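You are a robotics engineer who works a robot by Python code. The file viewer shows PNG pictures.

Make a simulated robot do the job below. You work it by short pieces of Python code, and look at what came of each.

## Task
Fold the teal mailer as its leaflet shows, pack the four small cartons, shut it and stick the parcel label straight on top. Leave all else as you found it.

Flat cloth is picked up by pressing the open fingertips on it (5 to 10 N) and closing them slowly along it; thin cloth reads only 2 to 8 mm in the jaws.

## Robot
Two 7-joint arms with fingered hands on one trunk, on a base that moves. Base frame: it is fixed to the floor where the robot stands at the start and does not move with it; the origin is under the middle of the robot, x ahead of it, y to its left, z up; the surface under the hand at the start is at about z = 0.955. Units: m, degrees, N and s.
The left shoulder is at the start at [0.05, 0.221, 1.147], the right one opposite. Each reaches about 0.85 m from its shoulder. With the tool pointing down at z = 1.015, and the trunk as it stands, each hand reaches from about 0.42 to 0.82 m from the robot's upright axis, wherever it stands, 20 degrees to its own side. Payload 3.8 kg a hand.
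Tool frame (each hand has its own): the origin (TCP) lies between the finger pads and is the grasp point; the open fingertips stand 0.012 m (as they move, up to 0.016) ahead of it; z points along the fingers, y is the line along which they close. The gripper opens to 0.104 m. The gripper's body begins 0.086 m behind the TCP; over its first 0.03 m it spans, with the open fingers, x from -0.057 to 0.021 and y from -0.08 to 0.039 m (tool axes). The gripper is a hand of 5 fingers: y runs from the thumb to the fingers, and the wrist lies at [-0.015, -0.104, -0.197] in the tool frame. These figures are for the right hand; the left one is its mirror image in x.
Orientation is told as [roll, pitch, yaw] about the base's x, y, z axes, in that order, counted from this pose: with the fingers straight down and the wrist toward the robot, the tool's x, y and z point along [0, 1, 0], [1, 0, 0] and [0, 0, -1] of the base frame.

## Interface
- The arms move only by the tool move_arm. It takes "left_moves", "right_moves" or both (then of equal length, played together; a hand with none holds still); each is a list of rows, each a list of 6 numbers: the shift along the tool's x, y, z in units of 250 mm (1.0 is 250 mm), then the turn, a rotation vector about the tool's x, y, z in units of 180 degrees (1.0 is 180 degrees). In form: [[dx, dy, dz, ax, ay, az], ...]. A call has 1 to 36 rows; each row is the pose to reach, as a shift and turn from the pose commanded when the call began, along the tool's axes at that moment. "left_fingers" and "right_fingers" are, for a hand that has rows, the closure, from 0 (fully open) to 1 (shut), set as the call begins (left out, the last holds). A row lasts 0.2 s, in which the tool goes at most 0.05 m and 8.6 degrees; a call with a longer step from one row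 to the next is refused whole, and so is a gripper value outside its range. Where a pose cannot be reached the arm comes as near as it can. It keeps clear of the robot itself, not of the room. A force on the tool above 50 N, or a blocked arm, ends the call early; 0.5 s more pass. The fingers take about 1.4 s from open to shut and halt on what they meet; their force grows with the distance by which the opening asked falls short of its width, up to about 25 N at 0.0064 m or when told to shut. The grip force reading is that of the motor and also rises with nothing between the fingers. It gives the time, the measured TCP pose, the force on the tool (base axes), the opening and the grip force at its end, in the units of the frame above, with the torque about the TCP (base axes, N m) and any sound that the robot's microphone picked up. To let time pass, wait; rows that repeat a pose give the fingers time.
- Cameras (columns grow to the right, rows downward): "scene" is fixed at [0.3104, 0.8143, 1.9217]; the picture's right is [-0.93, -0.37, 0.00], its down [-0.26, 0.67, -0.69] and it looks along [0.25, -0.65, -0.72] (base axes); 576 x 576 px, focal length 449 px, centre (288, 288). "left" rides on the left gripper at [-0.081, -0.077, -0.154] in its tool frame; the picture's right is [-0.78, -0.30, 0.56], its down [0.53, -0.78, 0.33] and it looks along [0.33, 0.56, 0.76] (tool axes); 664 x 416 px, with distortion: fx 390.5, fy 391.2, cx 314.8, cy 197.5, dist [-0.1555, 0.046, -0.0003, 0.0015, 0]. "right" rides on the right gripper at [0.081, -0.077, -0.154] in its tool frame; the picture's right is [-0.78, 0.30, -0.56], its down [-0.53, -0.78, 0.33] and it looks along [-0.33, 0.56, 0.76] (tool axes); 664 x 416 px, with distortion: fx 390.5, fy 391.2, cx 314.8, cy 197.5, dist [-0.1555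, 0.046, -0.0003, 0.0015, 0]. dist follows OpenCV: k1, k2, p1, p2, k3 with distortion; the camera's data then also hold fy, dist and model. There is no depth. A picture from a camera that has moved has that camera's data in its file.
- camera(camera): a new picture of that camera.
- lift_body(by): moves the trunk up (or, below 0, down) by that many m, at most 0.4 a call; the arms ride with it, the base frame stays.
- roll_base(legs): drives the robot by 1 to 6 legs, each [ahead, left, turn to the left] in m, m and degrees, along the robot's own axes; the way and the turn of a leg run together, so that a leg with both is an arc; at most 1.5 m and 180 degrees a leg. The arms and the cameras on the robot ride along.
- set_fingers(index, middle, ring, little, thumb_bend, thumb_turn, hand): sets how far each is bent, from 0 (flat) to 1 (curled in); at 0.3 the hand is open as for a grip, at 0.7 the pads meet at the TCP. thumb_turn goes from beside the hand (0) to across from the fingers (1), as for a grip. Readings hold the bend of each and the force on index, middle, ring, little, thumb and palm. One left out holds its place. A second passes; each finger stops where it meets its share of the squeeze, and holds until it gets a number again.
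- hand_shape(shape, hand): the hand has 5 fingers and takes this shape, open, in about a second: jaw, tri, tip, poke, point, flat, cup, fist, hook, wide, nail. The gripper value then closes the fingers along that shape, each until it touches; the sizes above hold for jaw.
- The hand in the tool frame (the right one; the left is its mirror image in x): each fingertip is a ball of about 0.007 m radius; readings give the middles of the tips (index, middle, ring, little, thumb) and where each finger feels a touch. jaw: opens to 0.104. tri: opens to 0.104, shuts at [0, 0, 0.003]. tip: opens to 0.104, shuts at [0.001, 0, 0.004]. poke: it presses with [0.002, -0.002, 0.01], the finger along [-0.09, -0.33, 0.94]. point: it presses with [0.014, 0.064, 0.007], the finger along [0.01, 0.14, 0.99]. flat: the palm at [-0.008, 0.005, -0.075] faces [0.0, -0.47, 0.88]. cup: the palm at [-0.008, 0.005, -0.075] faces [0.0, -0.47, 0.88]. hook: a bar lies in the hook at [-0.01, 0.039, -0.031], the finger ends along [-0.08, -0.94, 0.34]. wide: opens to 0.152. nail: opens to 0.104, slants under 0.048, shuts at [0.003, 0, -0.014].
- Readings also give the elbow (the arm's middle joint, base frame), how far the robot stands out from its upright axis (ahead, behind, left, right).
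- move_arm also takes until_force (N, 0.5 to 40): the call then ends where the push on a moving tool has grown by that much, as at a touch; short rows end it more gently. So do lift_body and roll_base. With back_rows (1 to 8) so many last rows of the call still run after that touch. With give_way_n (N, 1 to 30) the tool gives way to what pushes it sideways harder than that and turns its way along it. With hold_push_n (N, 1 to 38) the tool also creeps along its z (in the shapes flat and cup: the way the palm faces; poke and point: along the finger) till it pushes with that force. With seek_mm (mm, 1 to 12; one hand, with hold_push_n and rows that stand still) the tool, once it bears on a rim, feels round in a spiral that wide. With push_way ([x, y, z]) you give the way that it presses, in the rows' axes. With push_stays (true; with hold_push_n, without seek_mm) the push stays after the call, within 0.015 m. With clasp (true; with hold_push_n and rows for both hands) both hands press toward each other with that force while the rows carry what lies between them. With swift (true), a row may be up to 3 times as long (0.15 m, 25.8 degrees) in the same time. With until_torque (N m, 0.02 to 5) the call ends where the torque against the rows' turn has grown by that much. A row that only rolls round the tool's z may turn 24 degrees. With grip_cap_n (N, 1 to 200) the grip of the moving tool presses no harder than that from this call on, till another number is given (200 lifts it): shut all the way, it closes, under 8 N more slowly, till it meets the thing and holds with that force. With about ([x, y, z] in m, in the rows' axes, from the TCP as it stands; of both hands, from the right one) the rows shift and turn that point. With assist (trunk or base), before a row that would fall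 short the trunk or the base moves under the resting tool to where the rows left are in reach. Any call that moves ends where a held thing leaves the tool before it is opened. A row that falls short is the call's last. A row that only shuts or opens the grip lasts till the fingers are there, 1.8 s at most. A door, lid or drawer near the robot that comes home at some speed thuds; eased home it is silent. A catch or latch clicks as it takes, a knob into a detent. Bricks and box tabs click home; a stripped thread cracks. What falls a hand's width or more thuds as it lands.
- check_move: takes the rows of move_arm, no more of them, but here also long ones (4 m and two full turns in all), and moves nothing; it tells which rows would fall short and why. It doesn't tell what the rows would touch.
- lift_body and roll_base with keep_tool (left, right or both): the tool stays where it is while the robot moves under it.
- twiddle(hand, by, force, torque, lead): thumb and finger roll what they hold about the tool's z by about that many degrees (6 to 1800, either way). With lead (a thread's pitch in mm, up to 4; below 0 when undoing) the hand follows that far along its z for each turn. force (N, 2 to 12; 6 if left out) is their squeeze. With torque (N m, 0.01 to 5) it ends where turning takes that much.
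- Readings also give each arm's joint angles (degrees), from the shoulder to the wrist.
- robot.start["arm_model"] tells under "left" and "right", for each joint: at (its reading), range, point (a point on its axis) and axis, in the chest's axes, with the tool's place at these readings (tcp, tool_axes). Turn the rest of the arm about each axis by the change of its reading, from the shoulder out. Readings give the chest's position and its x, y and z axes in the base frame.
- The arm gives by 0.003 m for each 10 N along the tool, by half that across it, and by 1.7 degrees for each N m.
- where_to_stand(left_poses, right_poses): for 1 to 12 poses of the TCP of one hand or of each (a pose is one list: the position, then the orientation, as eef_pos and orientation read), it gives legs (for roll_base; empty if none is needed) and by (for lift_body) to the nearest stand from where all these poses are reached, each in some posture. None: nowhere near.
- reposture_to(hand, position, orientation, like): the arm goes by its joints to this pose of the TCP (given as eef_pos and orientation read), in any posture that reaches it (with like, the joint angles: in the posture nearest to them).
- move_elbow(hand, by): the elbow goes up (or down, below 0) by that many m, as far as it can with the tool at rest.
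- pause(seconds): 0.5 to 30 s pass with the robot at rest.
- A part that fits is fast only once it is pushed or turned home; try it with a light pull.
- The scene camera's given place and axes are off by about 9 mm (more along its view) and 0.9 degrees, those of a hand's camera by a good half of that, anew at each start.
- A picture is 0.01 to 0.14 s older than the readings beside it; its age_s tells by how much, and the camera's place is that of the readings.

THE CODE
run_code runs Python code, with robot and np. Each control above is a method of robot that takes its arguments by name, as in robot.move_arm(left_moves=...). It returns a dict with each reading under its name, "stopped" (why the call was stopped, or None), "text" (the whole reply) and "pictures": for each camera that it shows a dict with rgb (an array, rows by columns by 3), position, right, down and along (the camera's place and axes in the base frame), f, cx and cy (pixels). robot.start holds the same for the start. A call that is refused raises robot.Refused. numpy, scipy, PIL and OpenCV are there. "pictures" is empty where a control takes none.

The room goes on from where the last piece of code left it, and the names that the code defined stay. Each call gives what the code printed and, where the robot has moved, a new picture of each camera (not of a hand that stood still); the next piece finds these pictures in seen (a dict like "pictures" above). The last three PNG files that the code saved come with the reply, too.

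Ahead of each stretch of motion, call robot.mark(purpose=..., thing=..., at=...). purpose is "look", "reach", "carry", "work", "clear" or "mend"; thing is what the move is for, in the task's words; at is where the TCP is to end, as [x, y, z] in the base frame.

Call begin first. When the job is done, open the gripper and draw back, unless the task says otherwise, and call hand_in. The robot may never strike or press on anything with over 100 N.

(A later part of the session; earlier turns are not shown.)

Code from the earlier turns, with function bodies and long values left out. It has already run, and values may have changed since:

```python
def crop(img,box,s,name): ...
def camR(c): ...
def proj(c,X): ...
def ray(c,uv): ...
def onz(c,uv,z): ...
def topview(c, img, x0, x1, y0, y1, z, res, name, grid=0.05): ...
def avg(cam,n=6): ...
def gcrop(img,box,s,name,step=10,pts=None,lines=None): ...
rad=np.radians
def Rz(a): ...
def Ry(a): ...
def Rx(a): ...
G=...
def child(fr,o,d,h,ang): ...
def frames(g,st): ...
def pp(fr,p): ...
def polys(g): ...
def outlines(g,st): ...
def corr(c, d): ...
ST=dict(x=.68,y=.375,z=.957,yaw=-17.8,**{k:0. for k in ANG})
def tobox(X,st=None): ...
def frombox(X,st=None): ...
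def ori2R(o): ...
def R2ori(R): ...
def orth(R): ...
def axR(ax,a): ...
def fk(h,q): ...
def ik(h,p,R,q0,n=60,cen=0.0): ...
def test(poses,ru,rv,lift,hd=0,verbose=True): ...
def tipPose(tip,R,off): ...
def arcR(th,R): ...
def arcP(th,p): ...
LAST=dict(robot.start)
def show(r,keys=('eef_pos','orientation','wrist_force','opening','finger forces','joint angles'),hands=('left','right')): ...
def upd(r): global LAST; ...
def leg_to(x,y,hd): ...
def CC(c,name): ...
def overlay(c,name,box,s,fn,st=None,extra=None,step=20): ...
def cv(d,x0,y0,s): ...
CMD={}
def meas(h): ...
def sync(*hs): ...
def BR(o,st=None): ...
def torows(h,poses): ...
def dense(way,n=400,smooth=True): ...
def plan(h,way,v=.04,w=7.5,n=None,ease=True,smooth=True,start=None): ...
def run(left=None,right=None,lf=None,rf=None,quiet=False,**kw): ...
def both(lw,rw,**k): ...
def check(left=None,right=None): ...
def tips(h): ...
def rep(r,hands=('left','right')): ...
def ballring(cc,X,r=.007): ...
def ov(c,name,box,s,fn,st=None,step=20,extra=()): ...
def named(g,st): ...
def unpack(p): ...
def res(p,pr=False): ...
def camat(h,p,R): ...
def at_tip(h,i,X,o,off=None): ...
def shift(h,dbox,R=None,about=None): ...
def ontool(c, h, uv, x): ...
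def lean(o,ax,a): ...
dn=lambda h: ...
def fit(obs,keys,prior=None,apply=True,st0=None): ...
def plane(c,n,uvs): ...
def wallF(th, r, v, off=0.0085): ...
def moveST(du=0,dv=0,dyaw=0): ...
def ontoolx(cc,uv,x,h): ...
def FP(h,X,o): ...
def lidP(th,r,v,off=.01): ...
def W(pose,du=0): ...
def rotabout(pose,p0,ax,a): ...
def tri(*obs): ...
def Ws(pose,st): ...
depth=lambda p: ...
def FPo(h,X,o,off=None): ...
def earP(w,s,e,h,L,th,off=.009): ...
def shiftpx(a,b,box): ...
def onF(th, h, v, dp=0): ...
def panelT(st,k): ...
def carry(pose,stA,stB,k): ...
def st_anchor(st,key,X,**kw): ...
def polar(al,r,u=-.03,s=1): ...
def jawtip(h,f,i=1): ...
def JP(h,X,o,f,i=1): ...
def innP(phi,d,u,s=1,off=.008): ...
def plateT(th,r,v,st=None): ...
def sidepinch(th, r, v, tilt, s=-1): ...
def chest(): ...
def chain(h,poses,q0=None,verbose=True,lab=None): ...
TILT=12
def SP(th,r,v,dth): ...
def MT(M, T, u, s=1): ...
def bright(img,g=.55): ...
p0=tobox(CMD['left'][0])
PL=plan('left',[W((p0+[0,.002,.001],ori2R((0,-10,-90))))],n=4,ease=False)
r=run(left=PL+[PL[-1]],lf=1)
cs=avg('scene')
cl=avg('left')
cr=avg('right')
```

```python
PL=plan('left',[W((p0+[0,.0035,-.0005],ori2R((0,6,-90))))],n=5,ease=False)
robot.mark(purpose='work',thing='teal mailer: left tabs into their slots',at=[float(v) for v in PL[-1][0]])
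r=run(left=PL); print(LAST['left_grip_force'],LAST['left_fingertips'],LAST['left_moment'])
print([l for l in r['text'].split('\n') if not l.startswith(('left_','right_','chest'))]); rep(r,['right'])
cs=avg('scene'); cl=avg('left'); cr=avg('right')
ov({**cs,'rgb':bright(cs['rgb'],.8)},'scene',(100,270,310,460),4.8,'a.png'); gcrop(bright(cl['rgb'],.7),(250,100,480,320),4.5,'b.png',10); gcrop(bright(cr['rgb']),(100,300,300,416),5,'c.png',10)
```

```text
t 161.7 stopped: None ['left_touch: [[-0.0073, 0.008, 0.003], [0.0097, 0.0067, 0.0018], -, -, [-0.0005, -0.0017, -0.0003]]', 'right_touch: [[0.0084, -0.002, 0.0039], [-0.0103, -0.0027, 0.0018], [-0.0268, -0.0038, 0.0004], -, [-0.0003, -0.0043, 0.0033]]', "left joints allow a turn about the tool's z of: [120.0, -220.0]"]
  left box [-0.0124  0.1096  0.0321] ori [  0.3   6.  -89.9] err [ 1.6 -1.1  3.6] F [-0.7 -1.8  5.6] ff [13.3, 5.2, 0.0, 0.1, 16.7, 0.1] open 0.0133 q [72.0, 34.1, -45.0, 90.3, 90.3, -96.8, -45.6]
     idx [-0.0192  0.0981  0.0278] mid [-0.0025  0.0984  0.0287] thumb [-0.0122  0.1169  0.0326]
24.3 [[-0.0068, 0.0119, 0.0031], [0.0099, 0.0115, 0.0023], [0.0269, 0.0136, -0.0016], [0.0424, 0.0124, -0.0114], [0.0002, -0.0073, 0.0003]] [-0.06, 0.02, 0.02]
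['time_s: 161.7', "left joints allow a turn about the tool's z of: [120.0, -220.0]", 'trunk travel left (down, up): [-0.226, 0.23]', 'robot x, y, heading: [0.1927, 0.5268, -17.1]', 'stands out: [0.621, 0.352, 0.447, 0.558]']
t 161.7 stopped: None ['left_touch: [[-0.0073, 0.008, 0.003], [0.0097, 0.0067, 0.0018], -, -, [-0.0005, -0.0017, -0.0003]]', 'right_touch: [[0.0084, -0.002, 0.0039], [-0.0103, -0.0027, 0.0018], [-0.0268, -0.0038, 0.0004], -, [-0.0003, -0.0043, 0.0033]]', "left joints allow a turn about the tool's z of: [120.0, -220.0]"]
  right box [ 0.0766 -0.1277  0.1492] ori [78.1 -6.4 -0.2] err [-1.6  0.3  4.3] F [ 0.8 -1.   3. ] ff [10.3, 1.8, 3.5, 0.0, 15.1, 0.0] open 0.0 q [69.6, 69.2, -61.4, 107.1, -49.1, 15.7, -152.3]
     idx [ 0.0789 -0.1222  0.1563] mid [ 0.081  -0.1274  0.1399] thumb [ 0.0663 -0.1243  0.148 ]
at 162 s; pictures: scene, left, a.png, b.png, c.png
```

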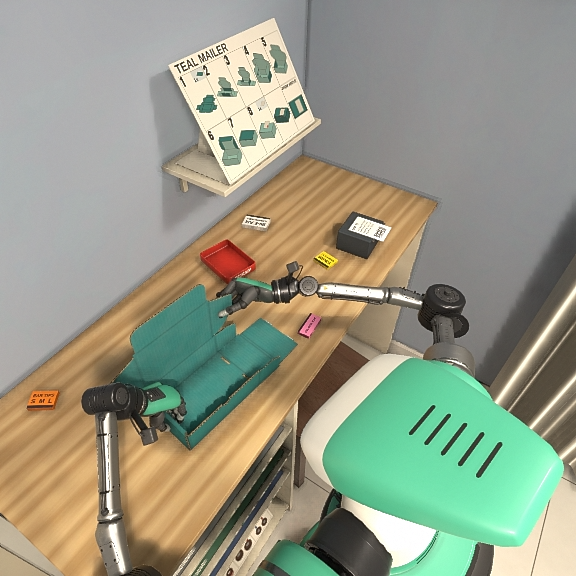

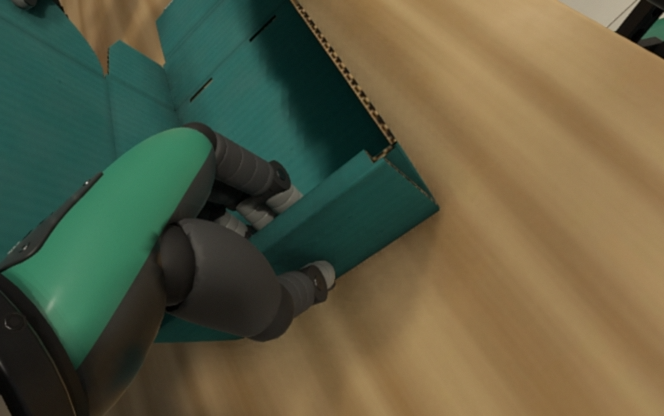

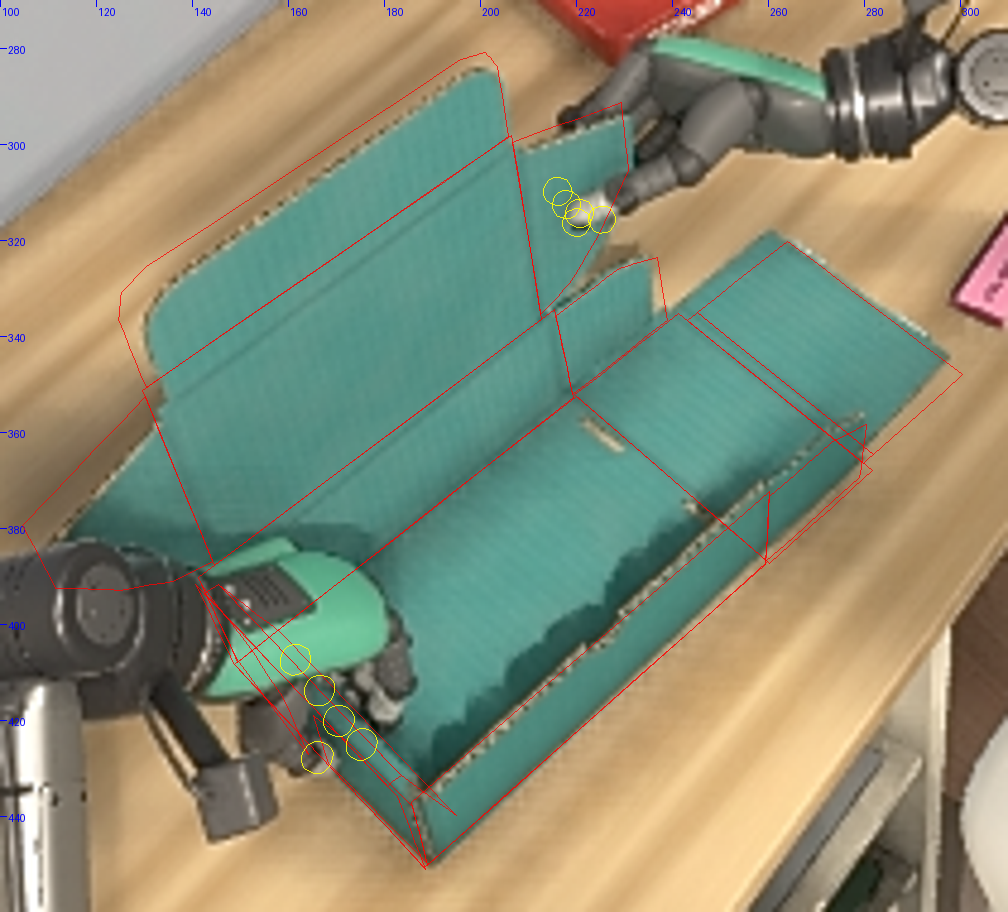

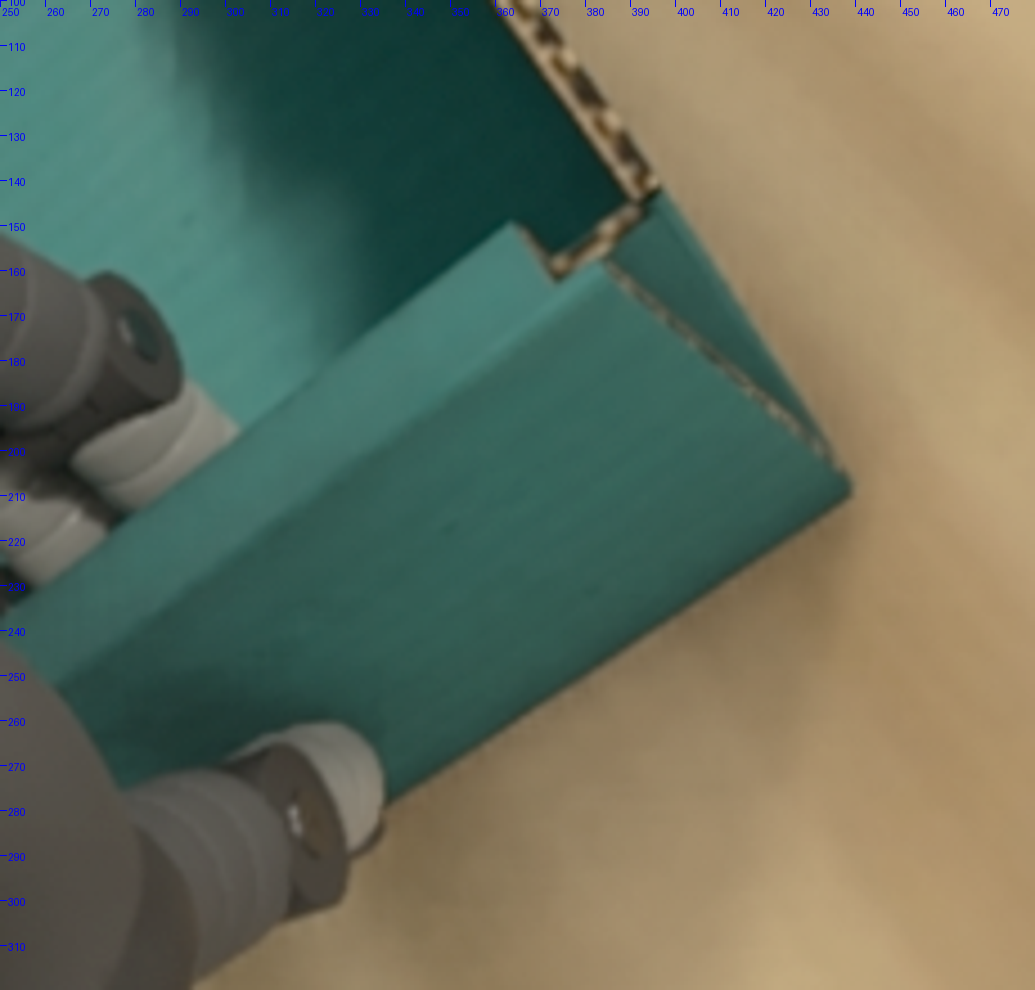

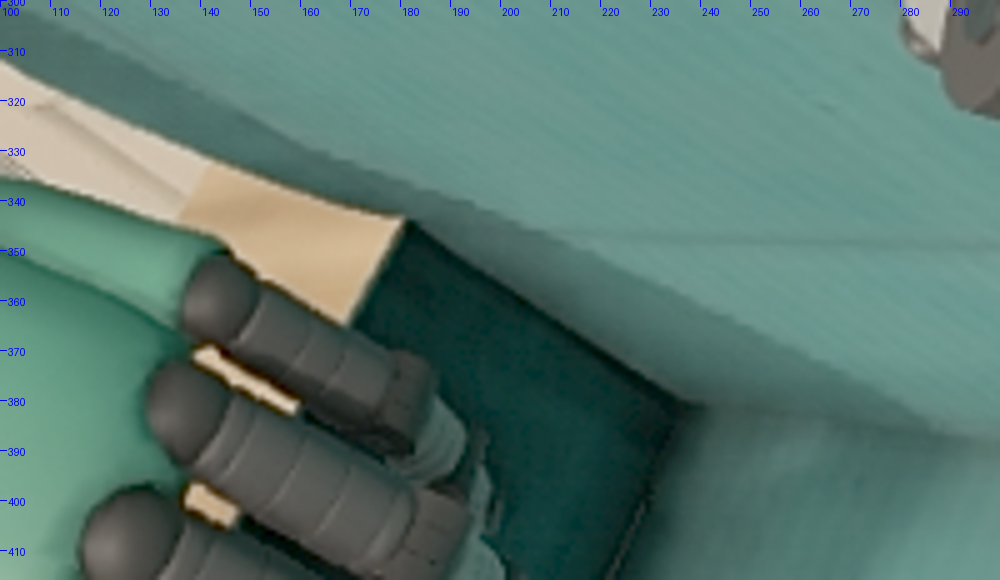

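```python
cr=avg('right',12)
def stretch(img,box,lo=1,hi=99.5):
    x0,y0,x1,y1=box; a=img[y0:y1,x0:x1].astype(float); l,h=np.percentile(a,lo),np.percentile(a,hi)
    return (255*np.clip((img-l)/(h-l),0,1)**.7).astype(np.uint8)
box=(200,370,260,416)
gcrop(stretch(cr['rgb'],box),box,16,'a.png',5)
print(r['text']); print([k for k in r.keys() if not k.startswith(('left_','right_'))])
```

```text
time_s: 161.7
left_eef_pos: [0.7082, 0.4808, 0.9894]
left_orientation: [0.3, 6.0, -111.6]
left_wrist_force: [-1.3, -1.4, 5.6]
left_moment: [-0.06, 0.02, 0.02]
left_opening: 0.0133
left_grip_force: 24.3
left_shape: jaw
left_bend: [0.68, 0.68, 0.66, 0.68, 0.67, 1.0]
left_finger forces: [13.3, 5.2, 0.0, 0.1, 16.7, 0.1]
left_fingertips: [[-0.0068, 0.0119, 0.0031], [0.0099, 0.0115, 0.0023], [0.0269, 0.0136, -0.0016], [0.0424, 0.0124, -0.0114], [0.0002, -0.0073, 0.0003]]
left_touch: [[-0.0073, 0.008, 0.003], [0.0097, 0.0067, 0.0018], -, -, [-0.0005, -0.0017, -0.0003]]
left_joint angles: [72.0, 34.1, -45.0, 90.3, 90.3, -96.8, -45.6]
left_elbow: [0.5747, 0.7926, 1.0544]
right_eef_pos: [0.703, 0.2274, 1.1065]
right_orientation: [78.1, -6.4, -21.9]
right_wrist_force: [0.4, -1.2, 3.0]
right_moment: [-0.01, -0.01, 0.03]
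right_opening: 0.0
right_grip_force: 14.4
right_shape: jaw
right_bend: [0.7, 0.72, 0.71, 0.72, 0.69, 1.0]
right_finger forces: [10.3, 1.8, 3.5, 0.0, 15.1, 0.0]
right_fingertips: [[0.0078, 0.0031, 0.004], [-0.0095, 0.0034, 0.0023], [-0.0272, 0.0011, 0.0017], [-0.0428, 0.0007, -0.0117], [0.0006, -0.0103, 0.0033]]
right_touch: [[0.0084, -0.002, 0.0039], [-0.0103, -0.0027, 0.0018], [-0.0268, -0.0038, 0.0004], -, [-0.0003, -0.0043, 0.0033]]
right_joint angles: [69.6, 69.2, -61.4, 107.1, -49.1, 15.7, -152.3]
right_elbow: [0.2118, 0.0126, 1.0997]
left joints allow a turn about the tool's z of: [120.0, -220.0]
trunk travel left (down, up): [-0.226, 0.23]
robot x, y, heading: [0.1927, 0.5268, -17.1]
stands out: [0.621, 0.352, 0.447, 0.558]
chest position: [0.2017, 0.5227, 1.1534]
chest axes: [[0.9464, -0.2915, -0.1395], [0.2944, 0.9557, 0.0007], [0.1331, -0.0417, 0.9902]]
['stopped', 'text', 'time_s', "left joints allow a turn about the tool's z of", 'trunk travel left (down, up)', 'robot x, y, heading', 'stands out', 'chest position', 'chest axes', 'pictures']
at 162 s; pictures: a.png
```

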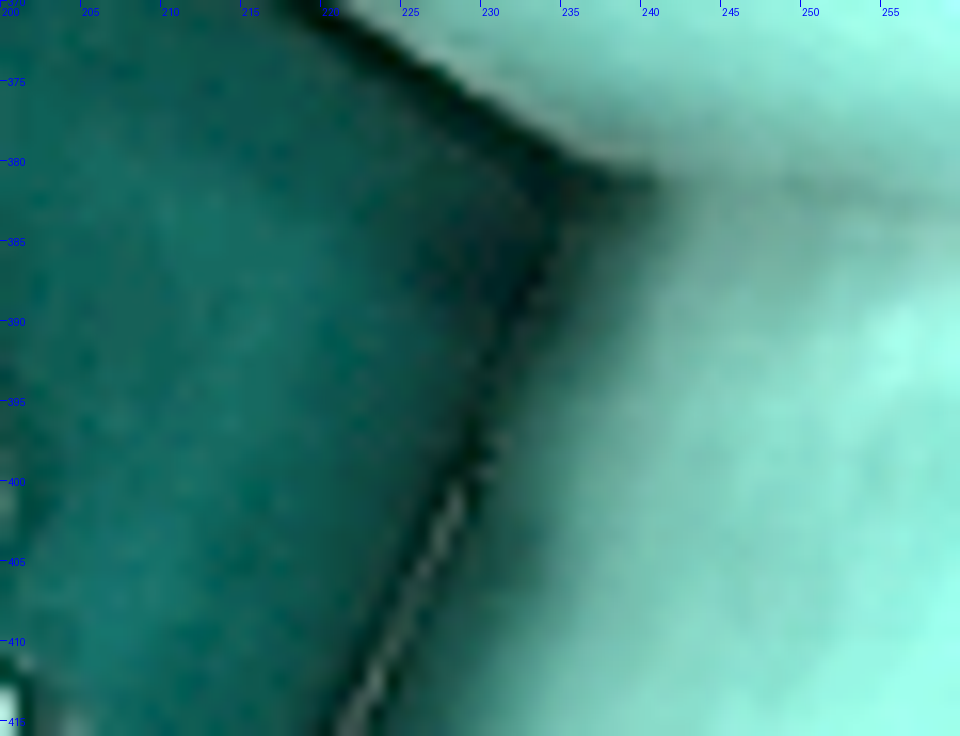

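```python
PL=[shift('left',[0,-.0005*i,-.002*i]) for i in range(1,6)]
robot.mark(purpose='work',thing='teal mailer: left tabs into their slots',at=[float(v) for v in PL[-1][0]])
r=run(left=PL,until_force=18); print(LAST['left_grip_force'],LAST['left_fingertips'],LAST['left_moment'])
def snd(r): print([l for l in r['text'].split('\n') if not l.startswith(('left_','right_','chest','robot x','stands','trunk','left joints','right joints'))])
snd(r)
cr=avg('right',12); cl=avg('left')
gcrop(stretch(cr['rgb'],box),box,16,'a.png',5); gcrop(bright(cl['rgb'],.7),(250,100,480,320),4.5,'b.png',10); gcrop(bright(cr['rgb']),(100,300,300,416),5,'c.png',10)
```

```text
t 163.5 stopped: stopped in row 5 (left hand): the force on the tool changed by as much as was asked; the commanded pose now lies on the row's line, as far along as the tool got ['left_touch: [[-0.005, 0.0082, 0.0041], [0.01, 0.0074, 0.0028], -, -, [-0.0008, -0.0018, -0.0009]]', 'right_touch: [[0.007, -0.0012, 0.0046], [-0.0097, -0.0032, 0.0018], [-0.0265, -0.0039, 0.0006], -, [0.0006, -0.005, 0.003]]', "left joints allow a turn about the tool's z of: [120.0, -220.0]", "stopped in row 5 (left hand): the force on the tool changed by as much as was asked; the commanded pose now lies on the row's line, as far along as the tool got"]
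  left box [-0.0128  0.1099  0.0322] ori [  0.5   5.9 -89.7] err [0. 0. 0.] F [-2.1 -2.1  5.9] ff [13.7, 6.1, 0.2, 0.0, 19.1, 0.1] open 0.0112 q [71.8, 34.1, -44.8, 90.5, 90.0, -96.7, -45.5]
     idx [-0.0173  0.098   0.0279] mid [-0.0028  0.0987  0.0288] thumb [-0.0126  0.1172  0.0327]
24.6 [[-0.0046, 0.0122, 0.003], [0.0099, 0.0115, 0.0023], [0.027, 0.0128, -0.0003], [0.0424, 0.0124, -0.0114], [0.0002, -0.0073, 0.0003]] [-0.11, 0.08, 0.0]
['time_s: 163.5', "stopped in row 5 (left hand): the force on the tool changed by as much as was asked; the commanded pose now lies on the row's line, as far along as the tool got"]
at 163 s; pictures: scene, a.png, b.png, c.png
```

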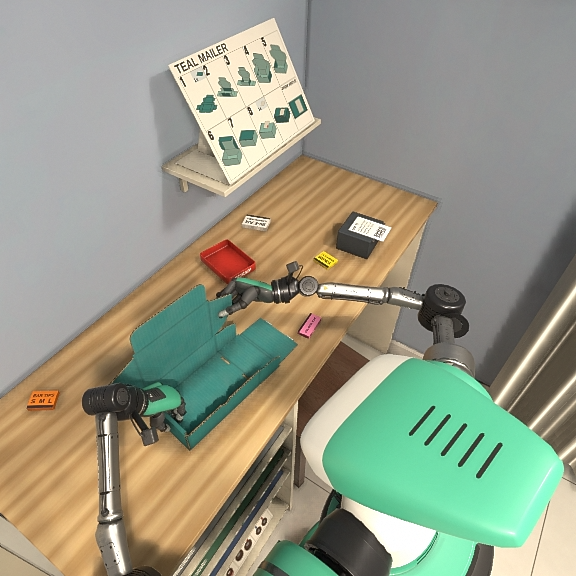

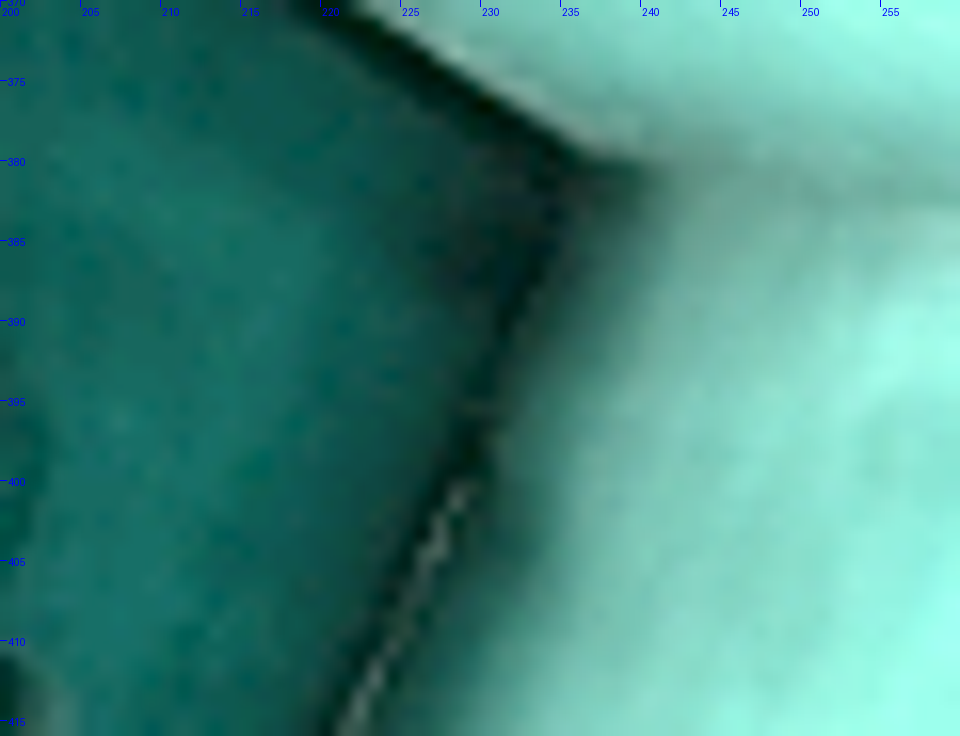

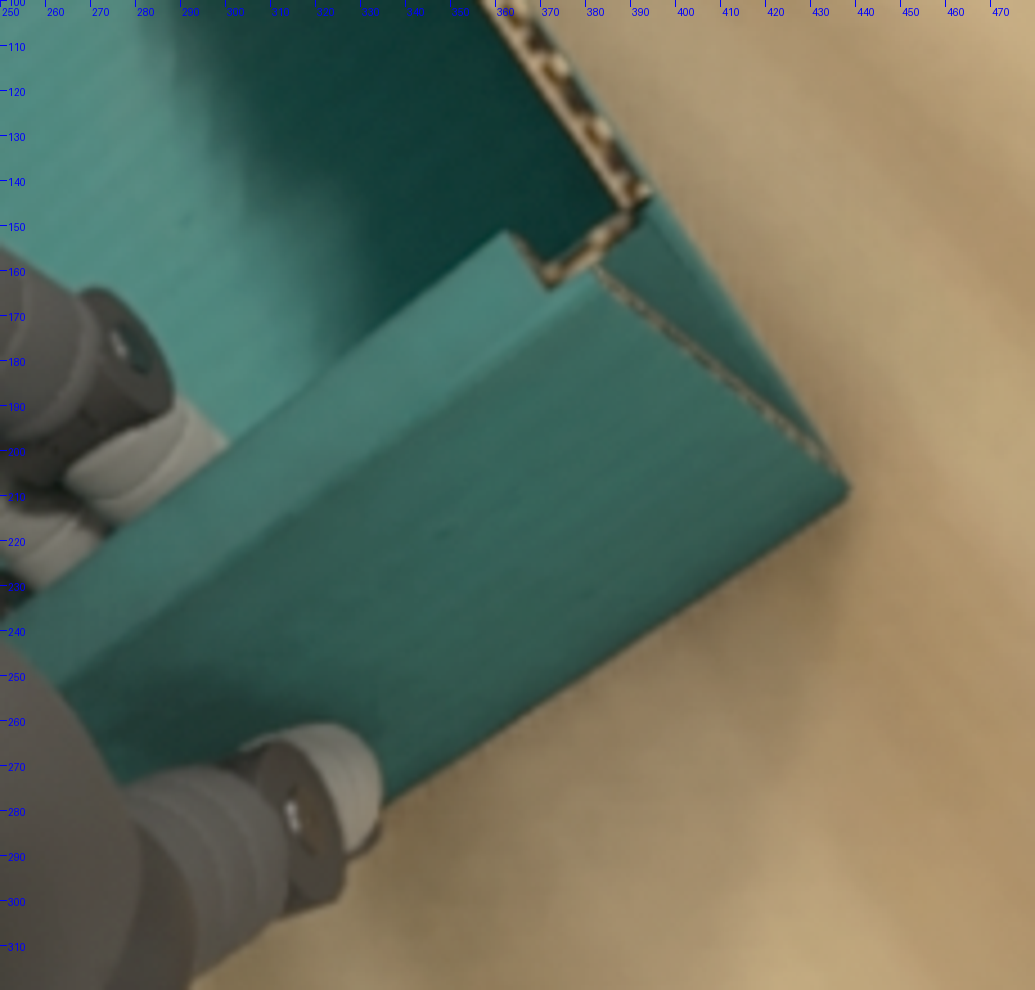

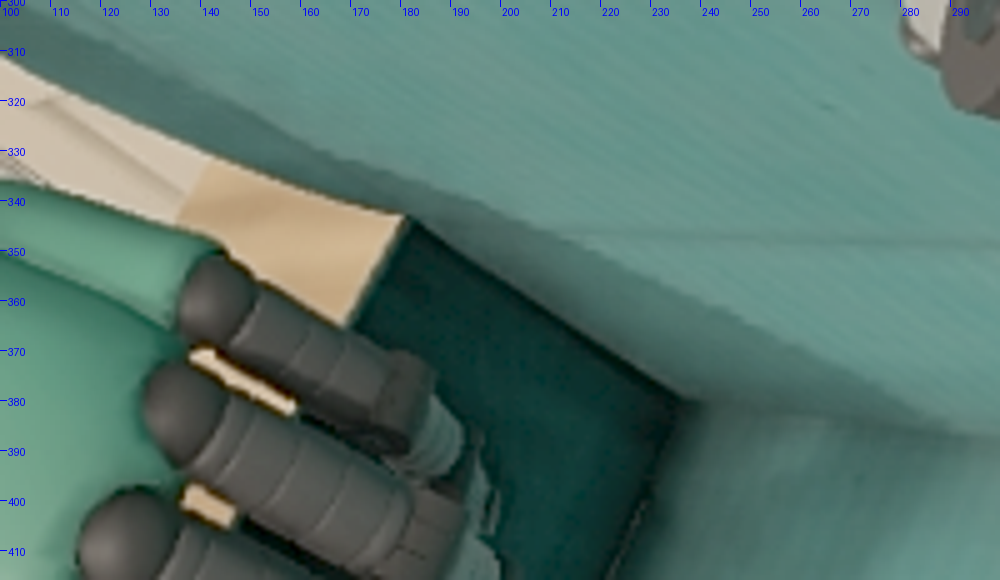

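```python
def avg(cam,n=6):
    rs=[robot.camera(camera=cam) for i in range(n)]
    for x in rs:
        for l in x['text'].split('\n'):
            if 'click' in l or 'sound' in l or 'heard' in l: print('CAM:',l)
    ps=[x['pictures'][cam] for x in rs]
    c=dict(ps[-1]); c['rgb']=np.mean([p['rgb'].astype(float) for p in ps],0).round().astype(np.uint8); return c
PL=[shift('left',[0,0,-.003*i]) for i in range(1,7)]
robot.mark(purpose='work',thing='teal mailer: left tabs into their slots',at=[float(v) for v in PL[-1][0]])
r=run(left=PL,lf=1,grip_cap_n=12,until_force=30); print(LAST['left_grip_force'],LAST['left_fingertips'],LAST['left_moment'])
snd(r)
cr=avg('right',12); cl=avg('left')
gcrop(stretch(cr['rgb'],box),box,16,'a.png',5); gcrop(bright(cl['rgb'],.7),(250,100,480,320),4.5,'b.png',10); gcrop(bright(cr['rgb']),(100,300,300,416),5,'c.png',10)
```

```text
t 165.2 stopped: None ['left_touch: [[-0.0063, 0.0067, 0.0039], [0.0105, 0.0073, 0.0031], [0.027, 0.0059, 0.0005], -, [-0.0015, -0.0031, 0.0009]]', 'right_touch: [[0.0097, -0.0023, 0.0037], [-0.0102, -0.0033, 0.002], [-0.0263, -0.0043, 0.0008], -, [0.001, -0.0041, 0.0038]]', "left joints allow a turn about the tool's z of: [120.0, -220.0]", 'heard: click, click']
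  left box [-0.0129  0.1091  0.0191] ori [  0.4   6.2 -90. ] err [-0.1 -0.8  4.9] F [ 0.4 -0.9 13.2] ff [7.5, 2.1, 0.7, 0.0, 9.7, 0.0] open 0.0128 q [70.5, 34.3, -45.2, 90.6, 89.4, -95.7, -46.5]
     idx [-0.0187  0.0968  0.0153] mid [-0.0017  0.0968  0.0161] thumb [-0.0144  0.117   0.0188]
11.9 [[-0.0058, 0.0126, 0.0024], [0.0112, 0.0126, 0.0017], [0.0261, 0.0118, 0.0001], [0.0424, 0.0124, -0.0114], [-0.0015, -0.0078, 0.0012]] [-0.07, 0.02, -0.02]
['time_s: 165.2', 'heard: click, click']
at 165 s; pictures: scene, left, a.png, b.png, c.png
```

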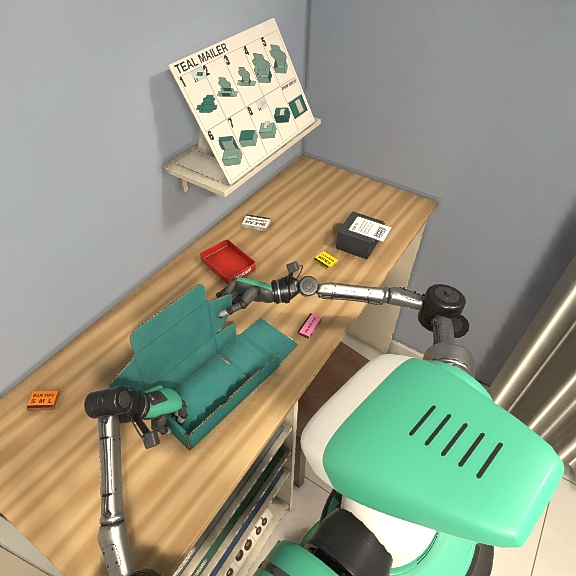

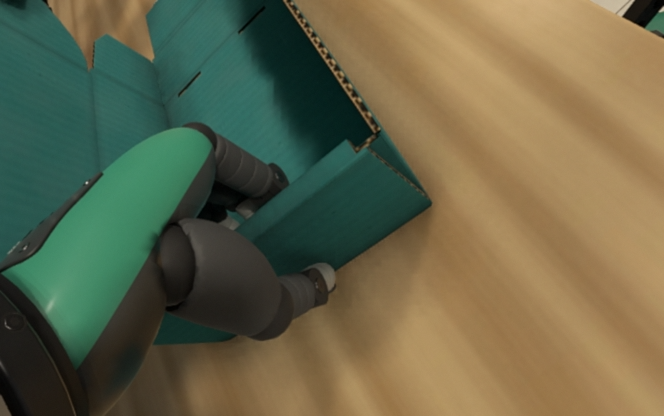

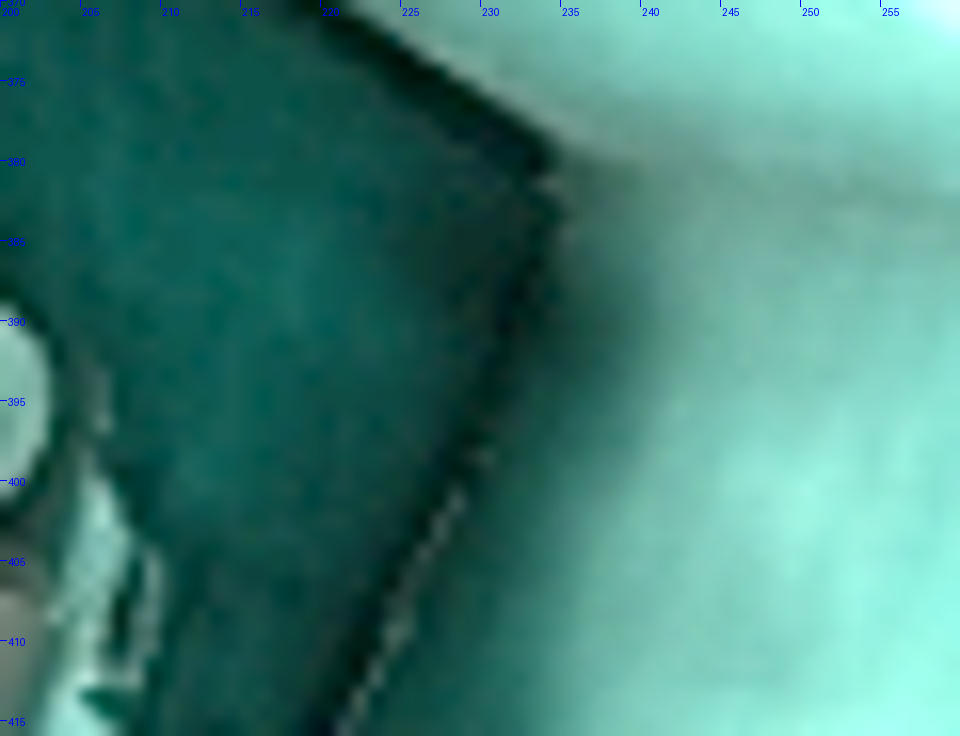

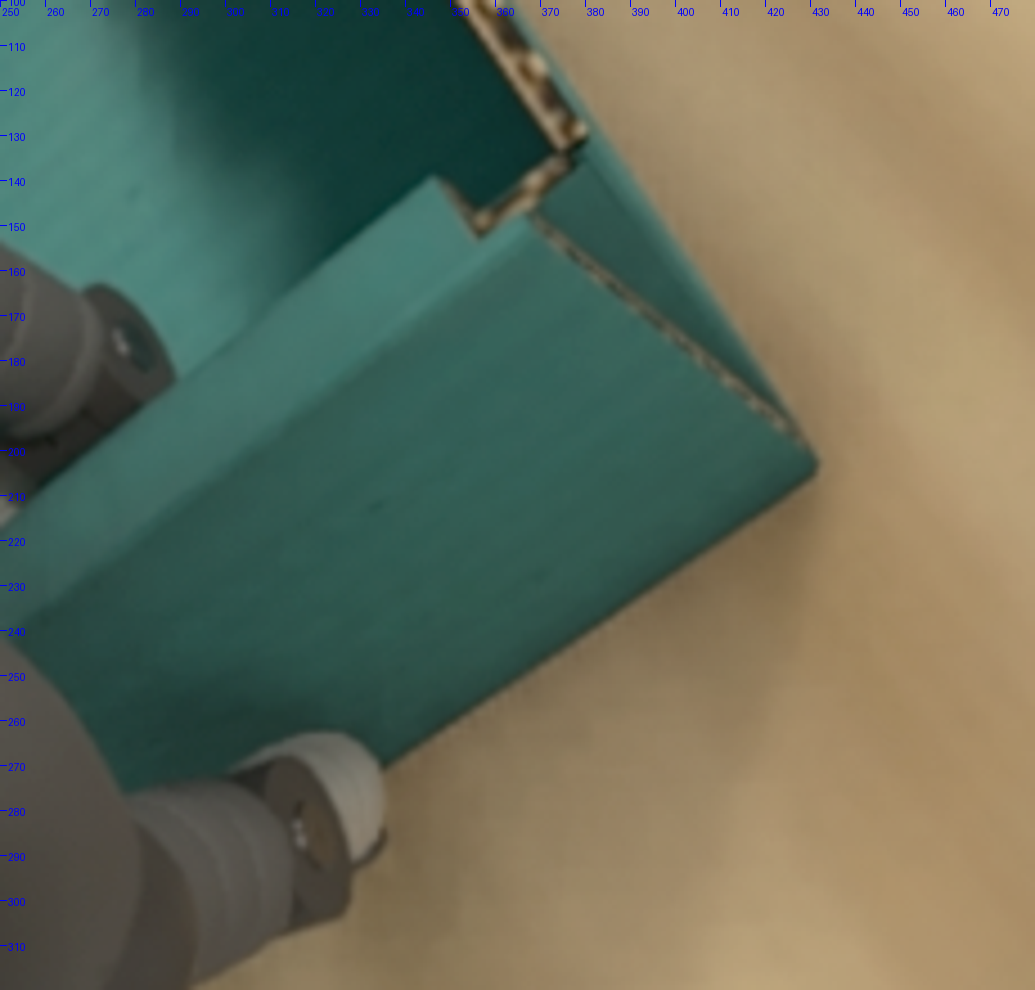

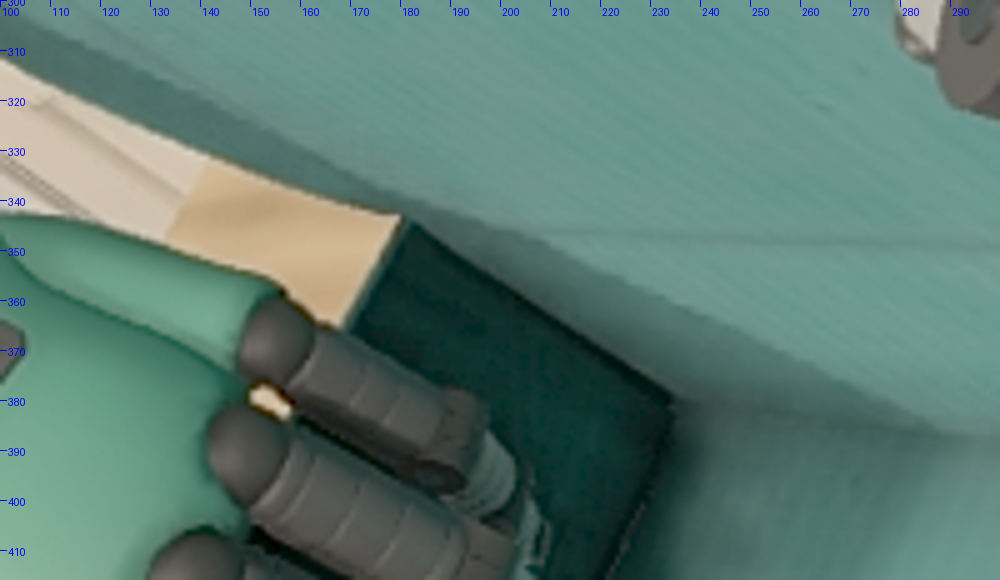

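```python
cs=avg('scene'); cl=avg('left'); cr=avg('right')
gcrop(bright(cs['rgb'],.8),(200,290,340,400),7,'a.png',10); gcrop(bright(cs['rgb'],.8),(140,370,240,460),9,'b.png',10); gcrop(bright(cl['rgb'],.7),(60,0,460,260),2.6,'c.png',20)
def jpath(h,q0,q1,n=9):
    pc=np.array(LAST['chest position']); Rc=np.array(LAST['chest axes']).T
    for t in np.linspace(0,1,n):
        q=np.array(q0)*(1-t)+np.array(q1)*t; P_,R_,pts,axs=fk(h,q)
        print('  %.2f'%t,tobox(Rc@P_+pc).round(3),R2ori(Rz(-ST['yaw'])@Rc@R_).round(0),'wrist',tobox(Rc@pts[5]+pc).round(2),'elbow',tobox(Rc@pts[3]+pc).round(2))
Pa=W((np.array([.06,-.25,.17]),sidepinch(96,0,0,TILT)[1]))
w,qs=chain('right',plan('right',[Pa]),verbose=10); qa=qs[-1]
Pb=W((np.array([.10,-.30,.10]),ori2R((0,0,84))))
w,qs=chain('right',[Pb]*3,q0=[72,40,-40,70,90,-90,-120],verbose=10); qb=qs[-1]
jpath('right',qa,qb)
```

```text
0 err 0.000 0.0 [  51.   65.  -38.  106.  -62.   24. -145.] elbow [-0.31 -0.5   0.1 ] wrist [-0.03 -0.34  0.16]
   4 err 0.000 0.0 [  29.   46.    9.  102.  -77.   58. -144.] elbow [-0.33 -0.46  0.01] wrist [-0.05 -0.45  0.19]
   0 err 0.000 0.0 [  90.   45.  -52.   56.  102. -100.  -64.] elbow [-0.2  -0.43  0.18] wrist [ 0.1  -0.41  0.3 ]
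   2 err 0.000 0.0 [ 95.  47. -63.  56. 109. -96. -65.] elbow [-0.21 -0.43  0.19] wrist [ 0.1  -0.41  0.3 ]
  0.00 [ 0.06 -0.25  0.17] [78. -6.  0.] wrist [-0.05 -0.45  0.19] elbow [-0.33 -0.46  0.01]
  0.12 [ 0.092 -0.255  0.279] [113.   1.  -1.] wrist [-0.02 -0.43  0.19] elbow [-0.3  -0.46  0.03]
  0.25 [ 0.144 -0.308  0.343] [148.  13.   5.] wrist [ 0.01 -0.41  0.2 ] elbow [-0.28 -0.45  0.04]
  0.38 [ 0.213 -0.372  0.34 ] [-175.   24.   19.] wrist [ 0.04 -0.4   0.2 ] elbow [-0.26 -0.45  0.07]
  0.50 [ 0.272 -0.411  0.277] [-135.   30.   38.] wrist [ 0.06 -0.39  0.22] elbow [-0.24 -0.44  0.09]
  0.62 [ 0.292 -0.411  0.186] [-95.  27.  57.] wrist [ 0.08 -0.38  0.23] elbow [-0.23 -0.44  0.11]
  0.75 [ 0.262 -0.378  0.108] [-59.  19.  70.] wrist [ 0.09 -0.38  0.25] elbow [-0.22 -0.44  0.14]
  0.88 [ 0.19  -0.333  0.075] [-27.   9.  78.] wrist [ 0.1  -0.39  0.27] elbow [-0.21 -0.43  0.17]
  1.00 [ 0.1 -0.3  0.1] [-0.  0. 84.] wrist [ 0.1  -0.41  0.3 ] elbow [-0.21 -0.43  0.19]
at 165 s; pictures: a.png, b.png, c.png
```

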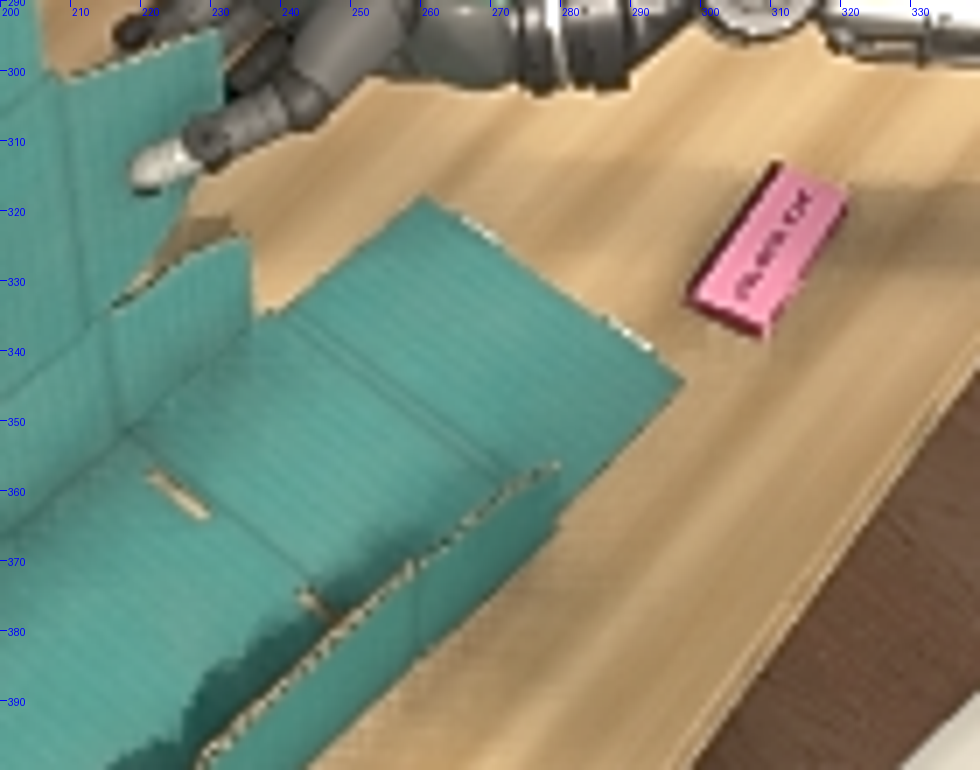

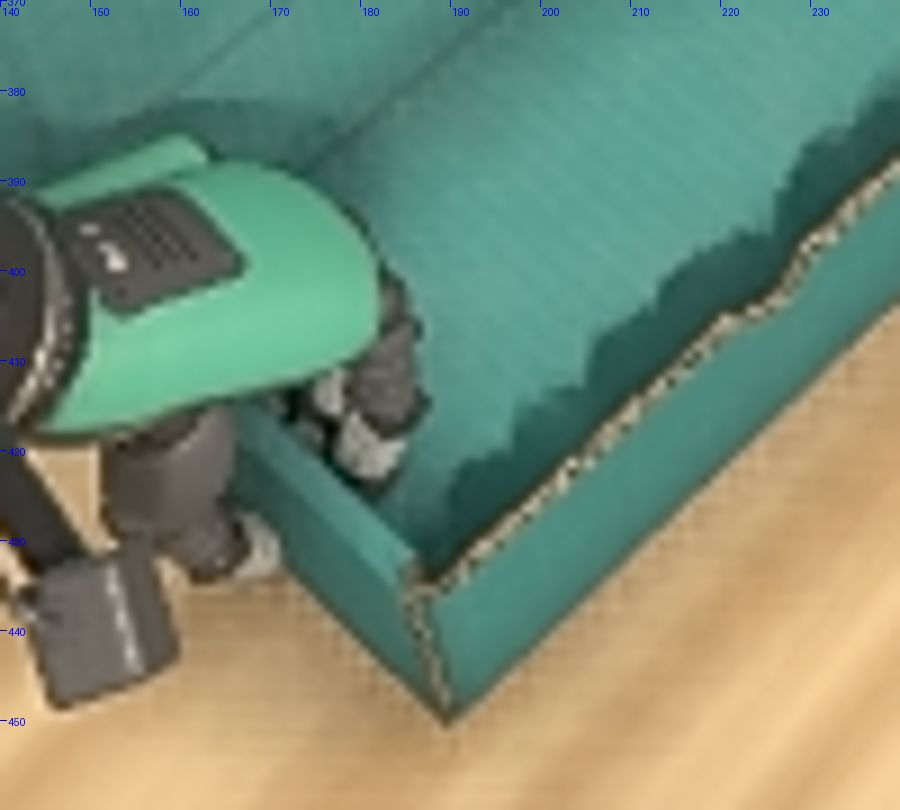

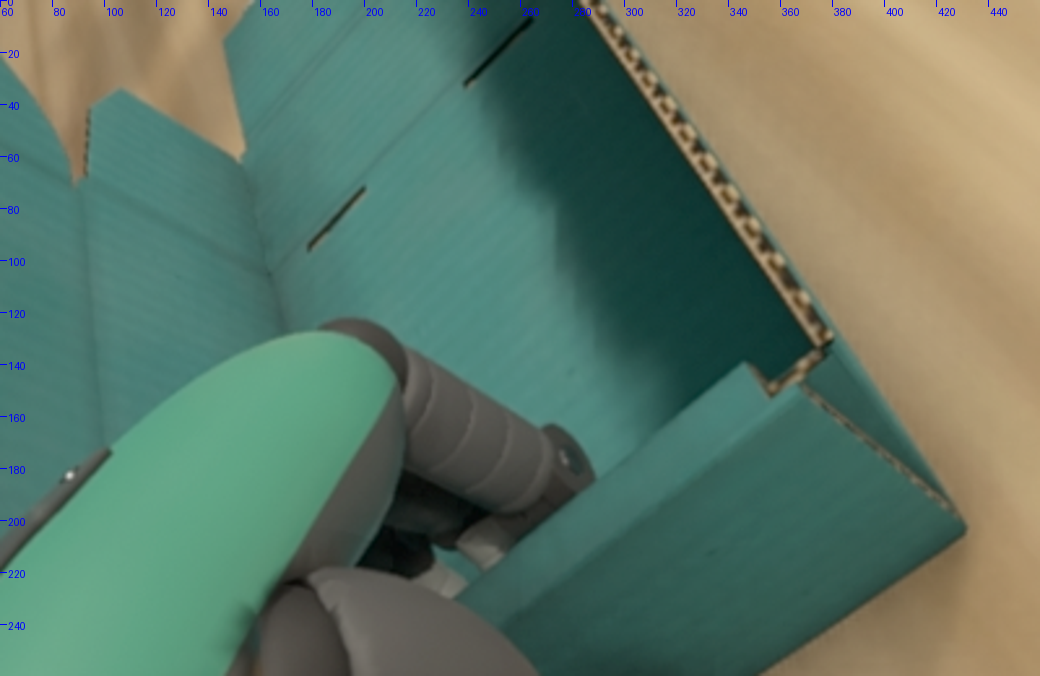

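```python
o=cv({'innBR':(423,195),'innFR':(686,381),'slotBR':(179,495),'outBR':(268,311),'e1BR':(247,237),'e1FR':(556,466)},200,290,7)
o.update(cv({'baseFL':(449,725),'topFL':(432,594)},140,370,9))
ol=cv({'slotBR':(337,219),'slotFR':(499,52),'baseFL':(967,528),'topFL':(831,343),'baseBR':(270,275),'e1BR':(121,88),'outFL':(799,386)},60,0,2.6)
ST.update(sL=90,iL=90,oL=90)
fit([('scene',cs,o),('left',cl,ol)],['x','y','yaw','F','B','oL'])
ccs=CC(cs,'scene'); TZ=0.9555
pk=cv({'a':(783,160),'b':(851,201),'c':(768,326),'d':(697,291)},200,290,7)
for zt in (.016,.02): print(zt,tobox(onz(ccs,list(pk.values()),TZ+zt)).round(3).tolist())
print('bottom',tobox(onz(ccs,list(cv({'c':(762,339),'d':(686,301),'a':(772,168)},200,290,7).values()),TZ)).round(3).tolist())
for z in (1.2,1.25,1.3): print(z,tobox(onz(ccs,[(228,191),(163,166),(321,120)],z)).round(3).tolist())
print('wall line',tobox(onz(ccs,[(303,156),(150,283),(0,396)],TZ)).round(3).tolist())
def qpose(h,q):
    pc=np.array(LAST['chest position']); Rc=np.array(LAST['chest axes']).T; P_,R_,pts,axs=fk(h,q); return Rc@P_+pc,Rc@R_
jpath('right',[70,82,-60,116,-52,8,-150],[78,78,-55,112,100,-30,-60])
```

```text
fit rms 0.55 {'x': '0.6813+-0.0004', 'y': '0.3733+-0.0004', 'yaw': '-19.6+-0.1', 'F': '84.4+-0.6', 'B': '92.3+-1.5', 'oL': '88.8+-0.7'}
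0.016 [[-0.033, -0.366, 0.014], [-0.066, -0.368, 0.014], [-0.08, -0.299, 0.014], [-0.05, -0.294, 0.014]]
0.02 [[-0.035, -0.364, 0.018], [-0.068, -0.365, 0.018], [-0.082, -0.296, 0.018], [-0.051, -0.291, 0.018]]
bottom [[-0.076, -0.302, -0.002], [-0.042, -0.297, -0.002], [-0.024, -0.371, -0.002]]
1.2 [[0.307, -0.398, 0.243], [0.542, -0.357, 0.243], [0.376, -0.903, 0.243]]
1.25 [[0.251, -0.35, 0.293], [0.47, -0.312, 0.293], [0.315, -0.82, 0.293]]
1.3 [[0.195, -0.302, 0.343], [0.398, -0.268, 0.343], [0.254, -0.738, 0.343]]
wall line [[0.532, -1.009, -0.002], [0.409, -0.147, -0.002], [0.37, 0.322, -0.002]]
  0.00 [ 0.051 -0.184  0.185] [ 76. -14. -10.] wrist [-0.09 -0.36  0.19] elbow [-0.38 -0.52  0.17]
  0.12 [ 0.062 -0.196  0.236] [ 99.   6. -14.] wrist [-0.09 -0.36  0.2 ] elbow [-0.37 -0.52  0.17]
  0.25 [ 0.081 -0.222  0.272] [122.  26.  -9.] wrist [-0.09 -0.36  0.21] elbow [-0.37 -0.52  0.17]
  0.38 [ 0.101 -0.254  0.287] [153.  42.   8.] wrist [-0.09 -0.36  0.22] elbow [-0.37 -0.52  0.17]
  0.50 [ 0.12  -0.283  0.281] [-165.   47.   37.] wrist [-0.08 -0.36  0.23] elbow [-0.37 -0.52  0.17]
  0.62 [ 0.131 -0.298  0.258] [-126.   37.   64.] wrist [-0.08 -0.36  0.24] elbow [-0.36 -0.52  0.18]
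  0.75 [ 0.131 -0.296  0.227] [-99.  20.  78.] wrist [-0.08 -0.36  0.25] elbow [-0.36 -0.52  0.18]
  0.88 [ 0.117 -0.275  0.198] [-77.  -0.  83.] wrist [-0.08 -0.36  0.26] elbow [-0.36 -0.52  0.18]
  1.00 [ 0.088 -0.24   0.182] [-54. -19.  82.] wrist [-0.08 -0.36  0.27] elbow [-0.36 -0.52  0.18]
at 165 s; pictures: none, as the robot has not moved
```

```python
jpath('right',[78,92,-66,126,-50,10,-148],[84,80,-58,116,100,-55,-58])
qa=np.array([78,92,-66,126,-50,10,-148.]); Pa=qpose('right',qa)
sync()
PR=plan('right',[shift('right',[0,-.005,0]),shift('right',[-.004,-.06,.008]),Pa],v=.03,w=6); print(len(PR))
chain('right',PR,verbose=2)
def onFL(th,h,v,dp=0,roll=-5,yaw=-7):
    t=rad(th); return (np.array([-G['a']-h*np.cos(t),v,h*np.sin(t)]),ori2R((roll,th-90+dp,yaw)))
wayL=[shift('left',[0,0,.004]),W((np.array([-.016,.108,.06]),ori2R((0,3,-86)))),W((np.array([-.03,.095,.112]),ori2R((0,0,-66)))),W((np.array([-.07,.035,.115]),ori2R((-3,0,-20)))),W(onFL(85,.082,.024,4)),W(onFL(85,.046,.024,4))]
PL=plan('left',wayL,v=.03,w=8); print(len(PL))
chain('left',PL,verbose=3)
t=check(left=PL,right=PR)
```

```text
0.00 [-0.005 -0.181  0.196] [ 73. -13.  -7.] wrist [-0.14 -0.36  0.21] elbow [-0.42 -0.53  0.2 ]
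  0.12 [ 0.016 -0.196  0.256] [ 98.   5. -14.] wrist [-0.13 -0.36  0.22] elbow [-0.41 -0.53  0.19]
  0.25 [ 0.044 -0.23   0.296] [122.  24. -12.] wrist [-0.13 -0.36  0.23] elbow [-0.41 -0.53  0.19]
  0.38 [ 0.074 -0.273  0.308] [153.  42.   1.] wrist [-0.12 -0.35  0.24] elbow [-0.4  -0.53  0.19]
  0.50 [ 0.097 -0.31   0.289] [-165.   50.   28.] wrist [-0.12 -0.35  0.25] elbow [-0.39 -0.53  0.19]
  0.62 [ 0.108 -0.329  0.248] [-121.   45.   58.] wrist [-0.11 -0.35  0.26] elbow [-0.39 -0.52  0.19]
  0.75 [ 0.101 -0.325  0.198] [-88.  31.  75.] wrist [-0.11 -0.35  0.27] elbow [-0.38 -0.52  0.19]
  0.88 [ 0.073 -0.298  0.154] [-63.  14.  81.] wrist [-0.11 -0.35  0.28] elbow [-0.37 -0.52  0.19]
  1.00 [ 0.024 -0.255  0.128] [-39.  -1.  83.] wrist [-0.1  -0.35  0.29] elbow [-0.36 -0.52  0.19]
6
   0 err 0.000 0.0 [  52.   65.  -39.  106.  -62.   23. -145.] elbow [-0.33 -0.49  0.11] wrist [-0.04 -0.34  0.16]
   2 err 0.000 0.0 [  31.   57.   -8.  107.  -74.   39. -142.] elbow [-0.35 -0.48  0.05] wrist [-0.06 -0.38  0.18]
   4 err 0.000 0.0 [  17.   63.    6.  123.  -85.   34. -129.] elbow [-0.39 -0.5   0.07] wrist [-0.13 -0.37  0.21]
   5 err 0.000 0.0 [  13.   65.    9.  126.  -87.   32. -125.] elbow [-0.4  -0.5   0.08] wrist [-0.14 -0.36  0.21]
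14
   0 err 0.000 0.0 [ 79.  39. -56.  91.  98. -89. -45.] elbow [-0.25  0.38  0.13] wrist [0.   0.2  0.24]
   3 err 0.000 0.0 [ 91.  48. -62. 101. 102. -79. -19.] elbow [-0.27  0.41  0.18] wrist [-0.05  0.2   0.31]
   6 err 0.000 0.0 [ 96.  51. -68. 114.  90. -73.  15.] elbow [-0.28  0.42  0.2 ] wrist [-0.1   0.16  0.31]
   9 err 0.000 0.0 [106.  46. -76. 121.  78. -78.  51.] elbow [-0.26  0.4   0.23] wrist [-0.15  0.1   0.31]
   12 err 0.000 0.0 [107.  43. -87. 128.  65. -80.  80.] elbow [-0.25  0.39  0.23] wrist [-0.18  0.07  0.25]
   13 err 0.000 0.0 [105.  43. -88. 129.  62. -80.  80.] elbow [-0.25  0.39  0.22] wrist [-0.18  0.07  0.24]
check: every row is in reach
left fingertips at the last pose, as now bent (base frame): [[0.624, 0.413, 0.993], [0.631, 0.428, 0.993], [0.639, 0.443, 0.993], [0.646, 0.457, 1.004], [0.608, 0.427, 0.995]]
right fingertips at the last pose, as now bent (base frame): [[0.619, 0.21, 1.16], [0.62, 0.201, 1.143], [0.619, 0.195, 1.127], [0.613, 0.178, 1.116], [0.609, 0.211, 1.15]]
at 165 s; pictures: scene
```

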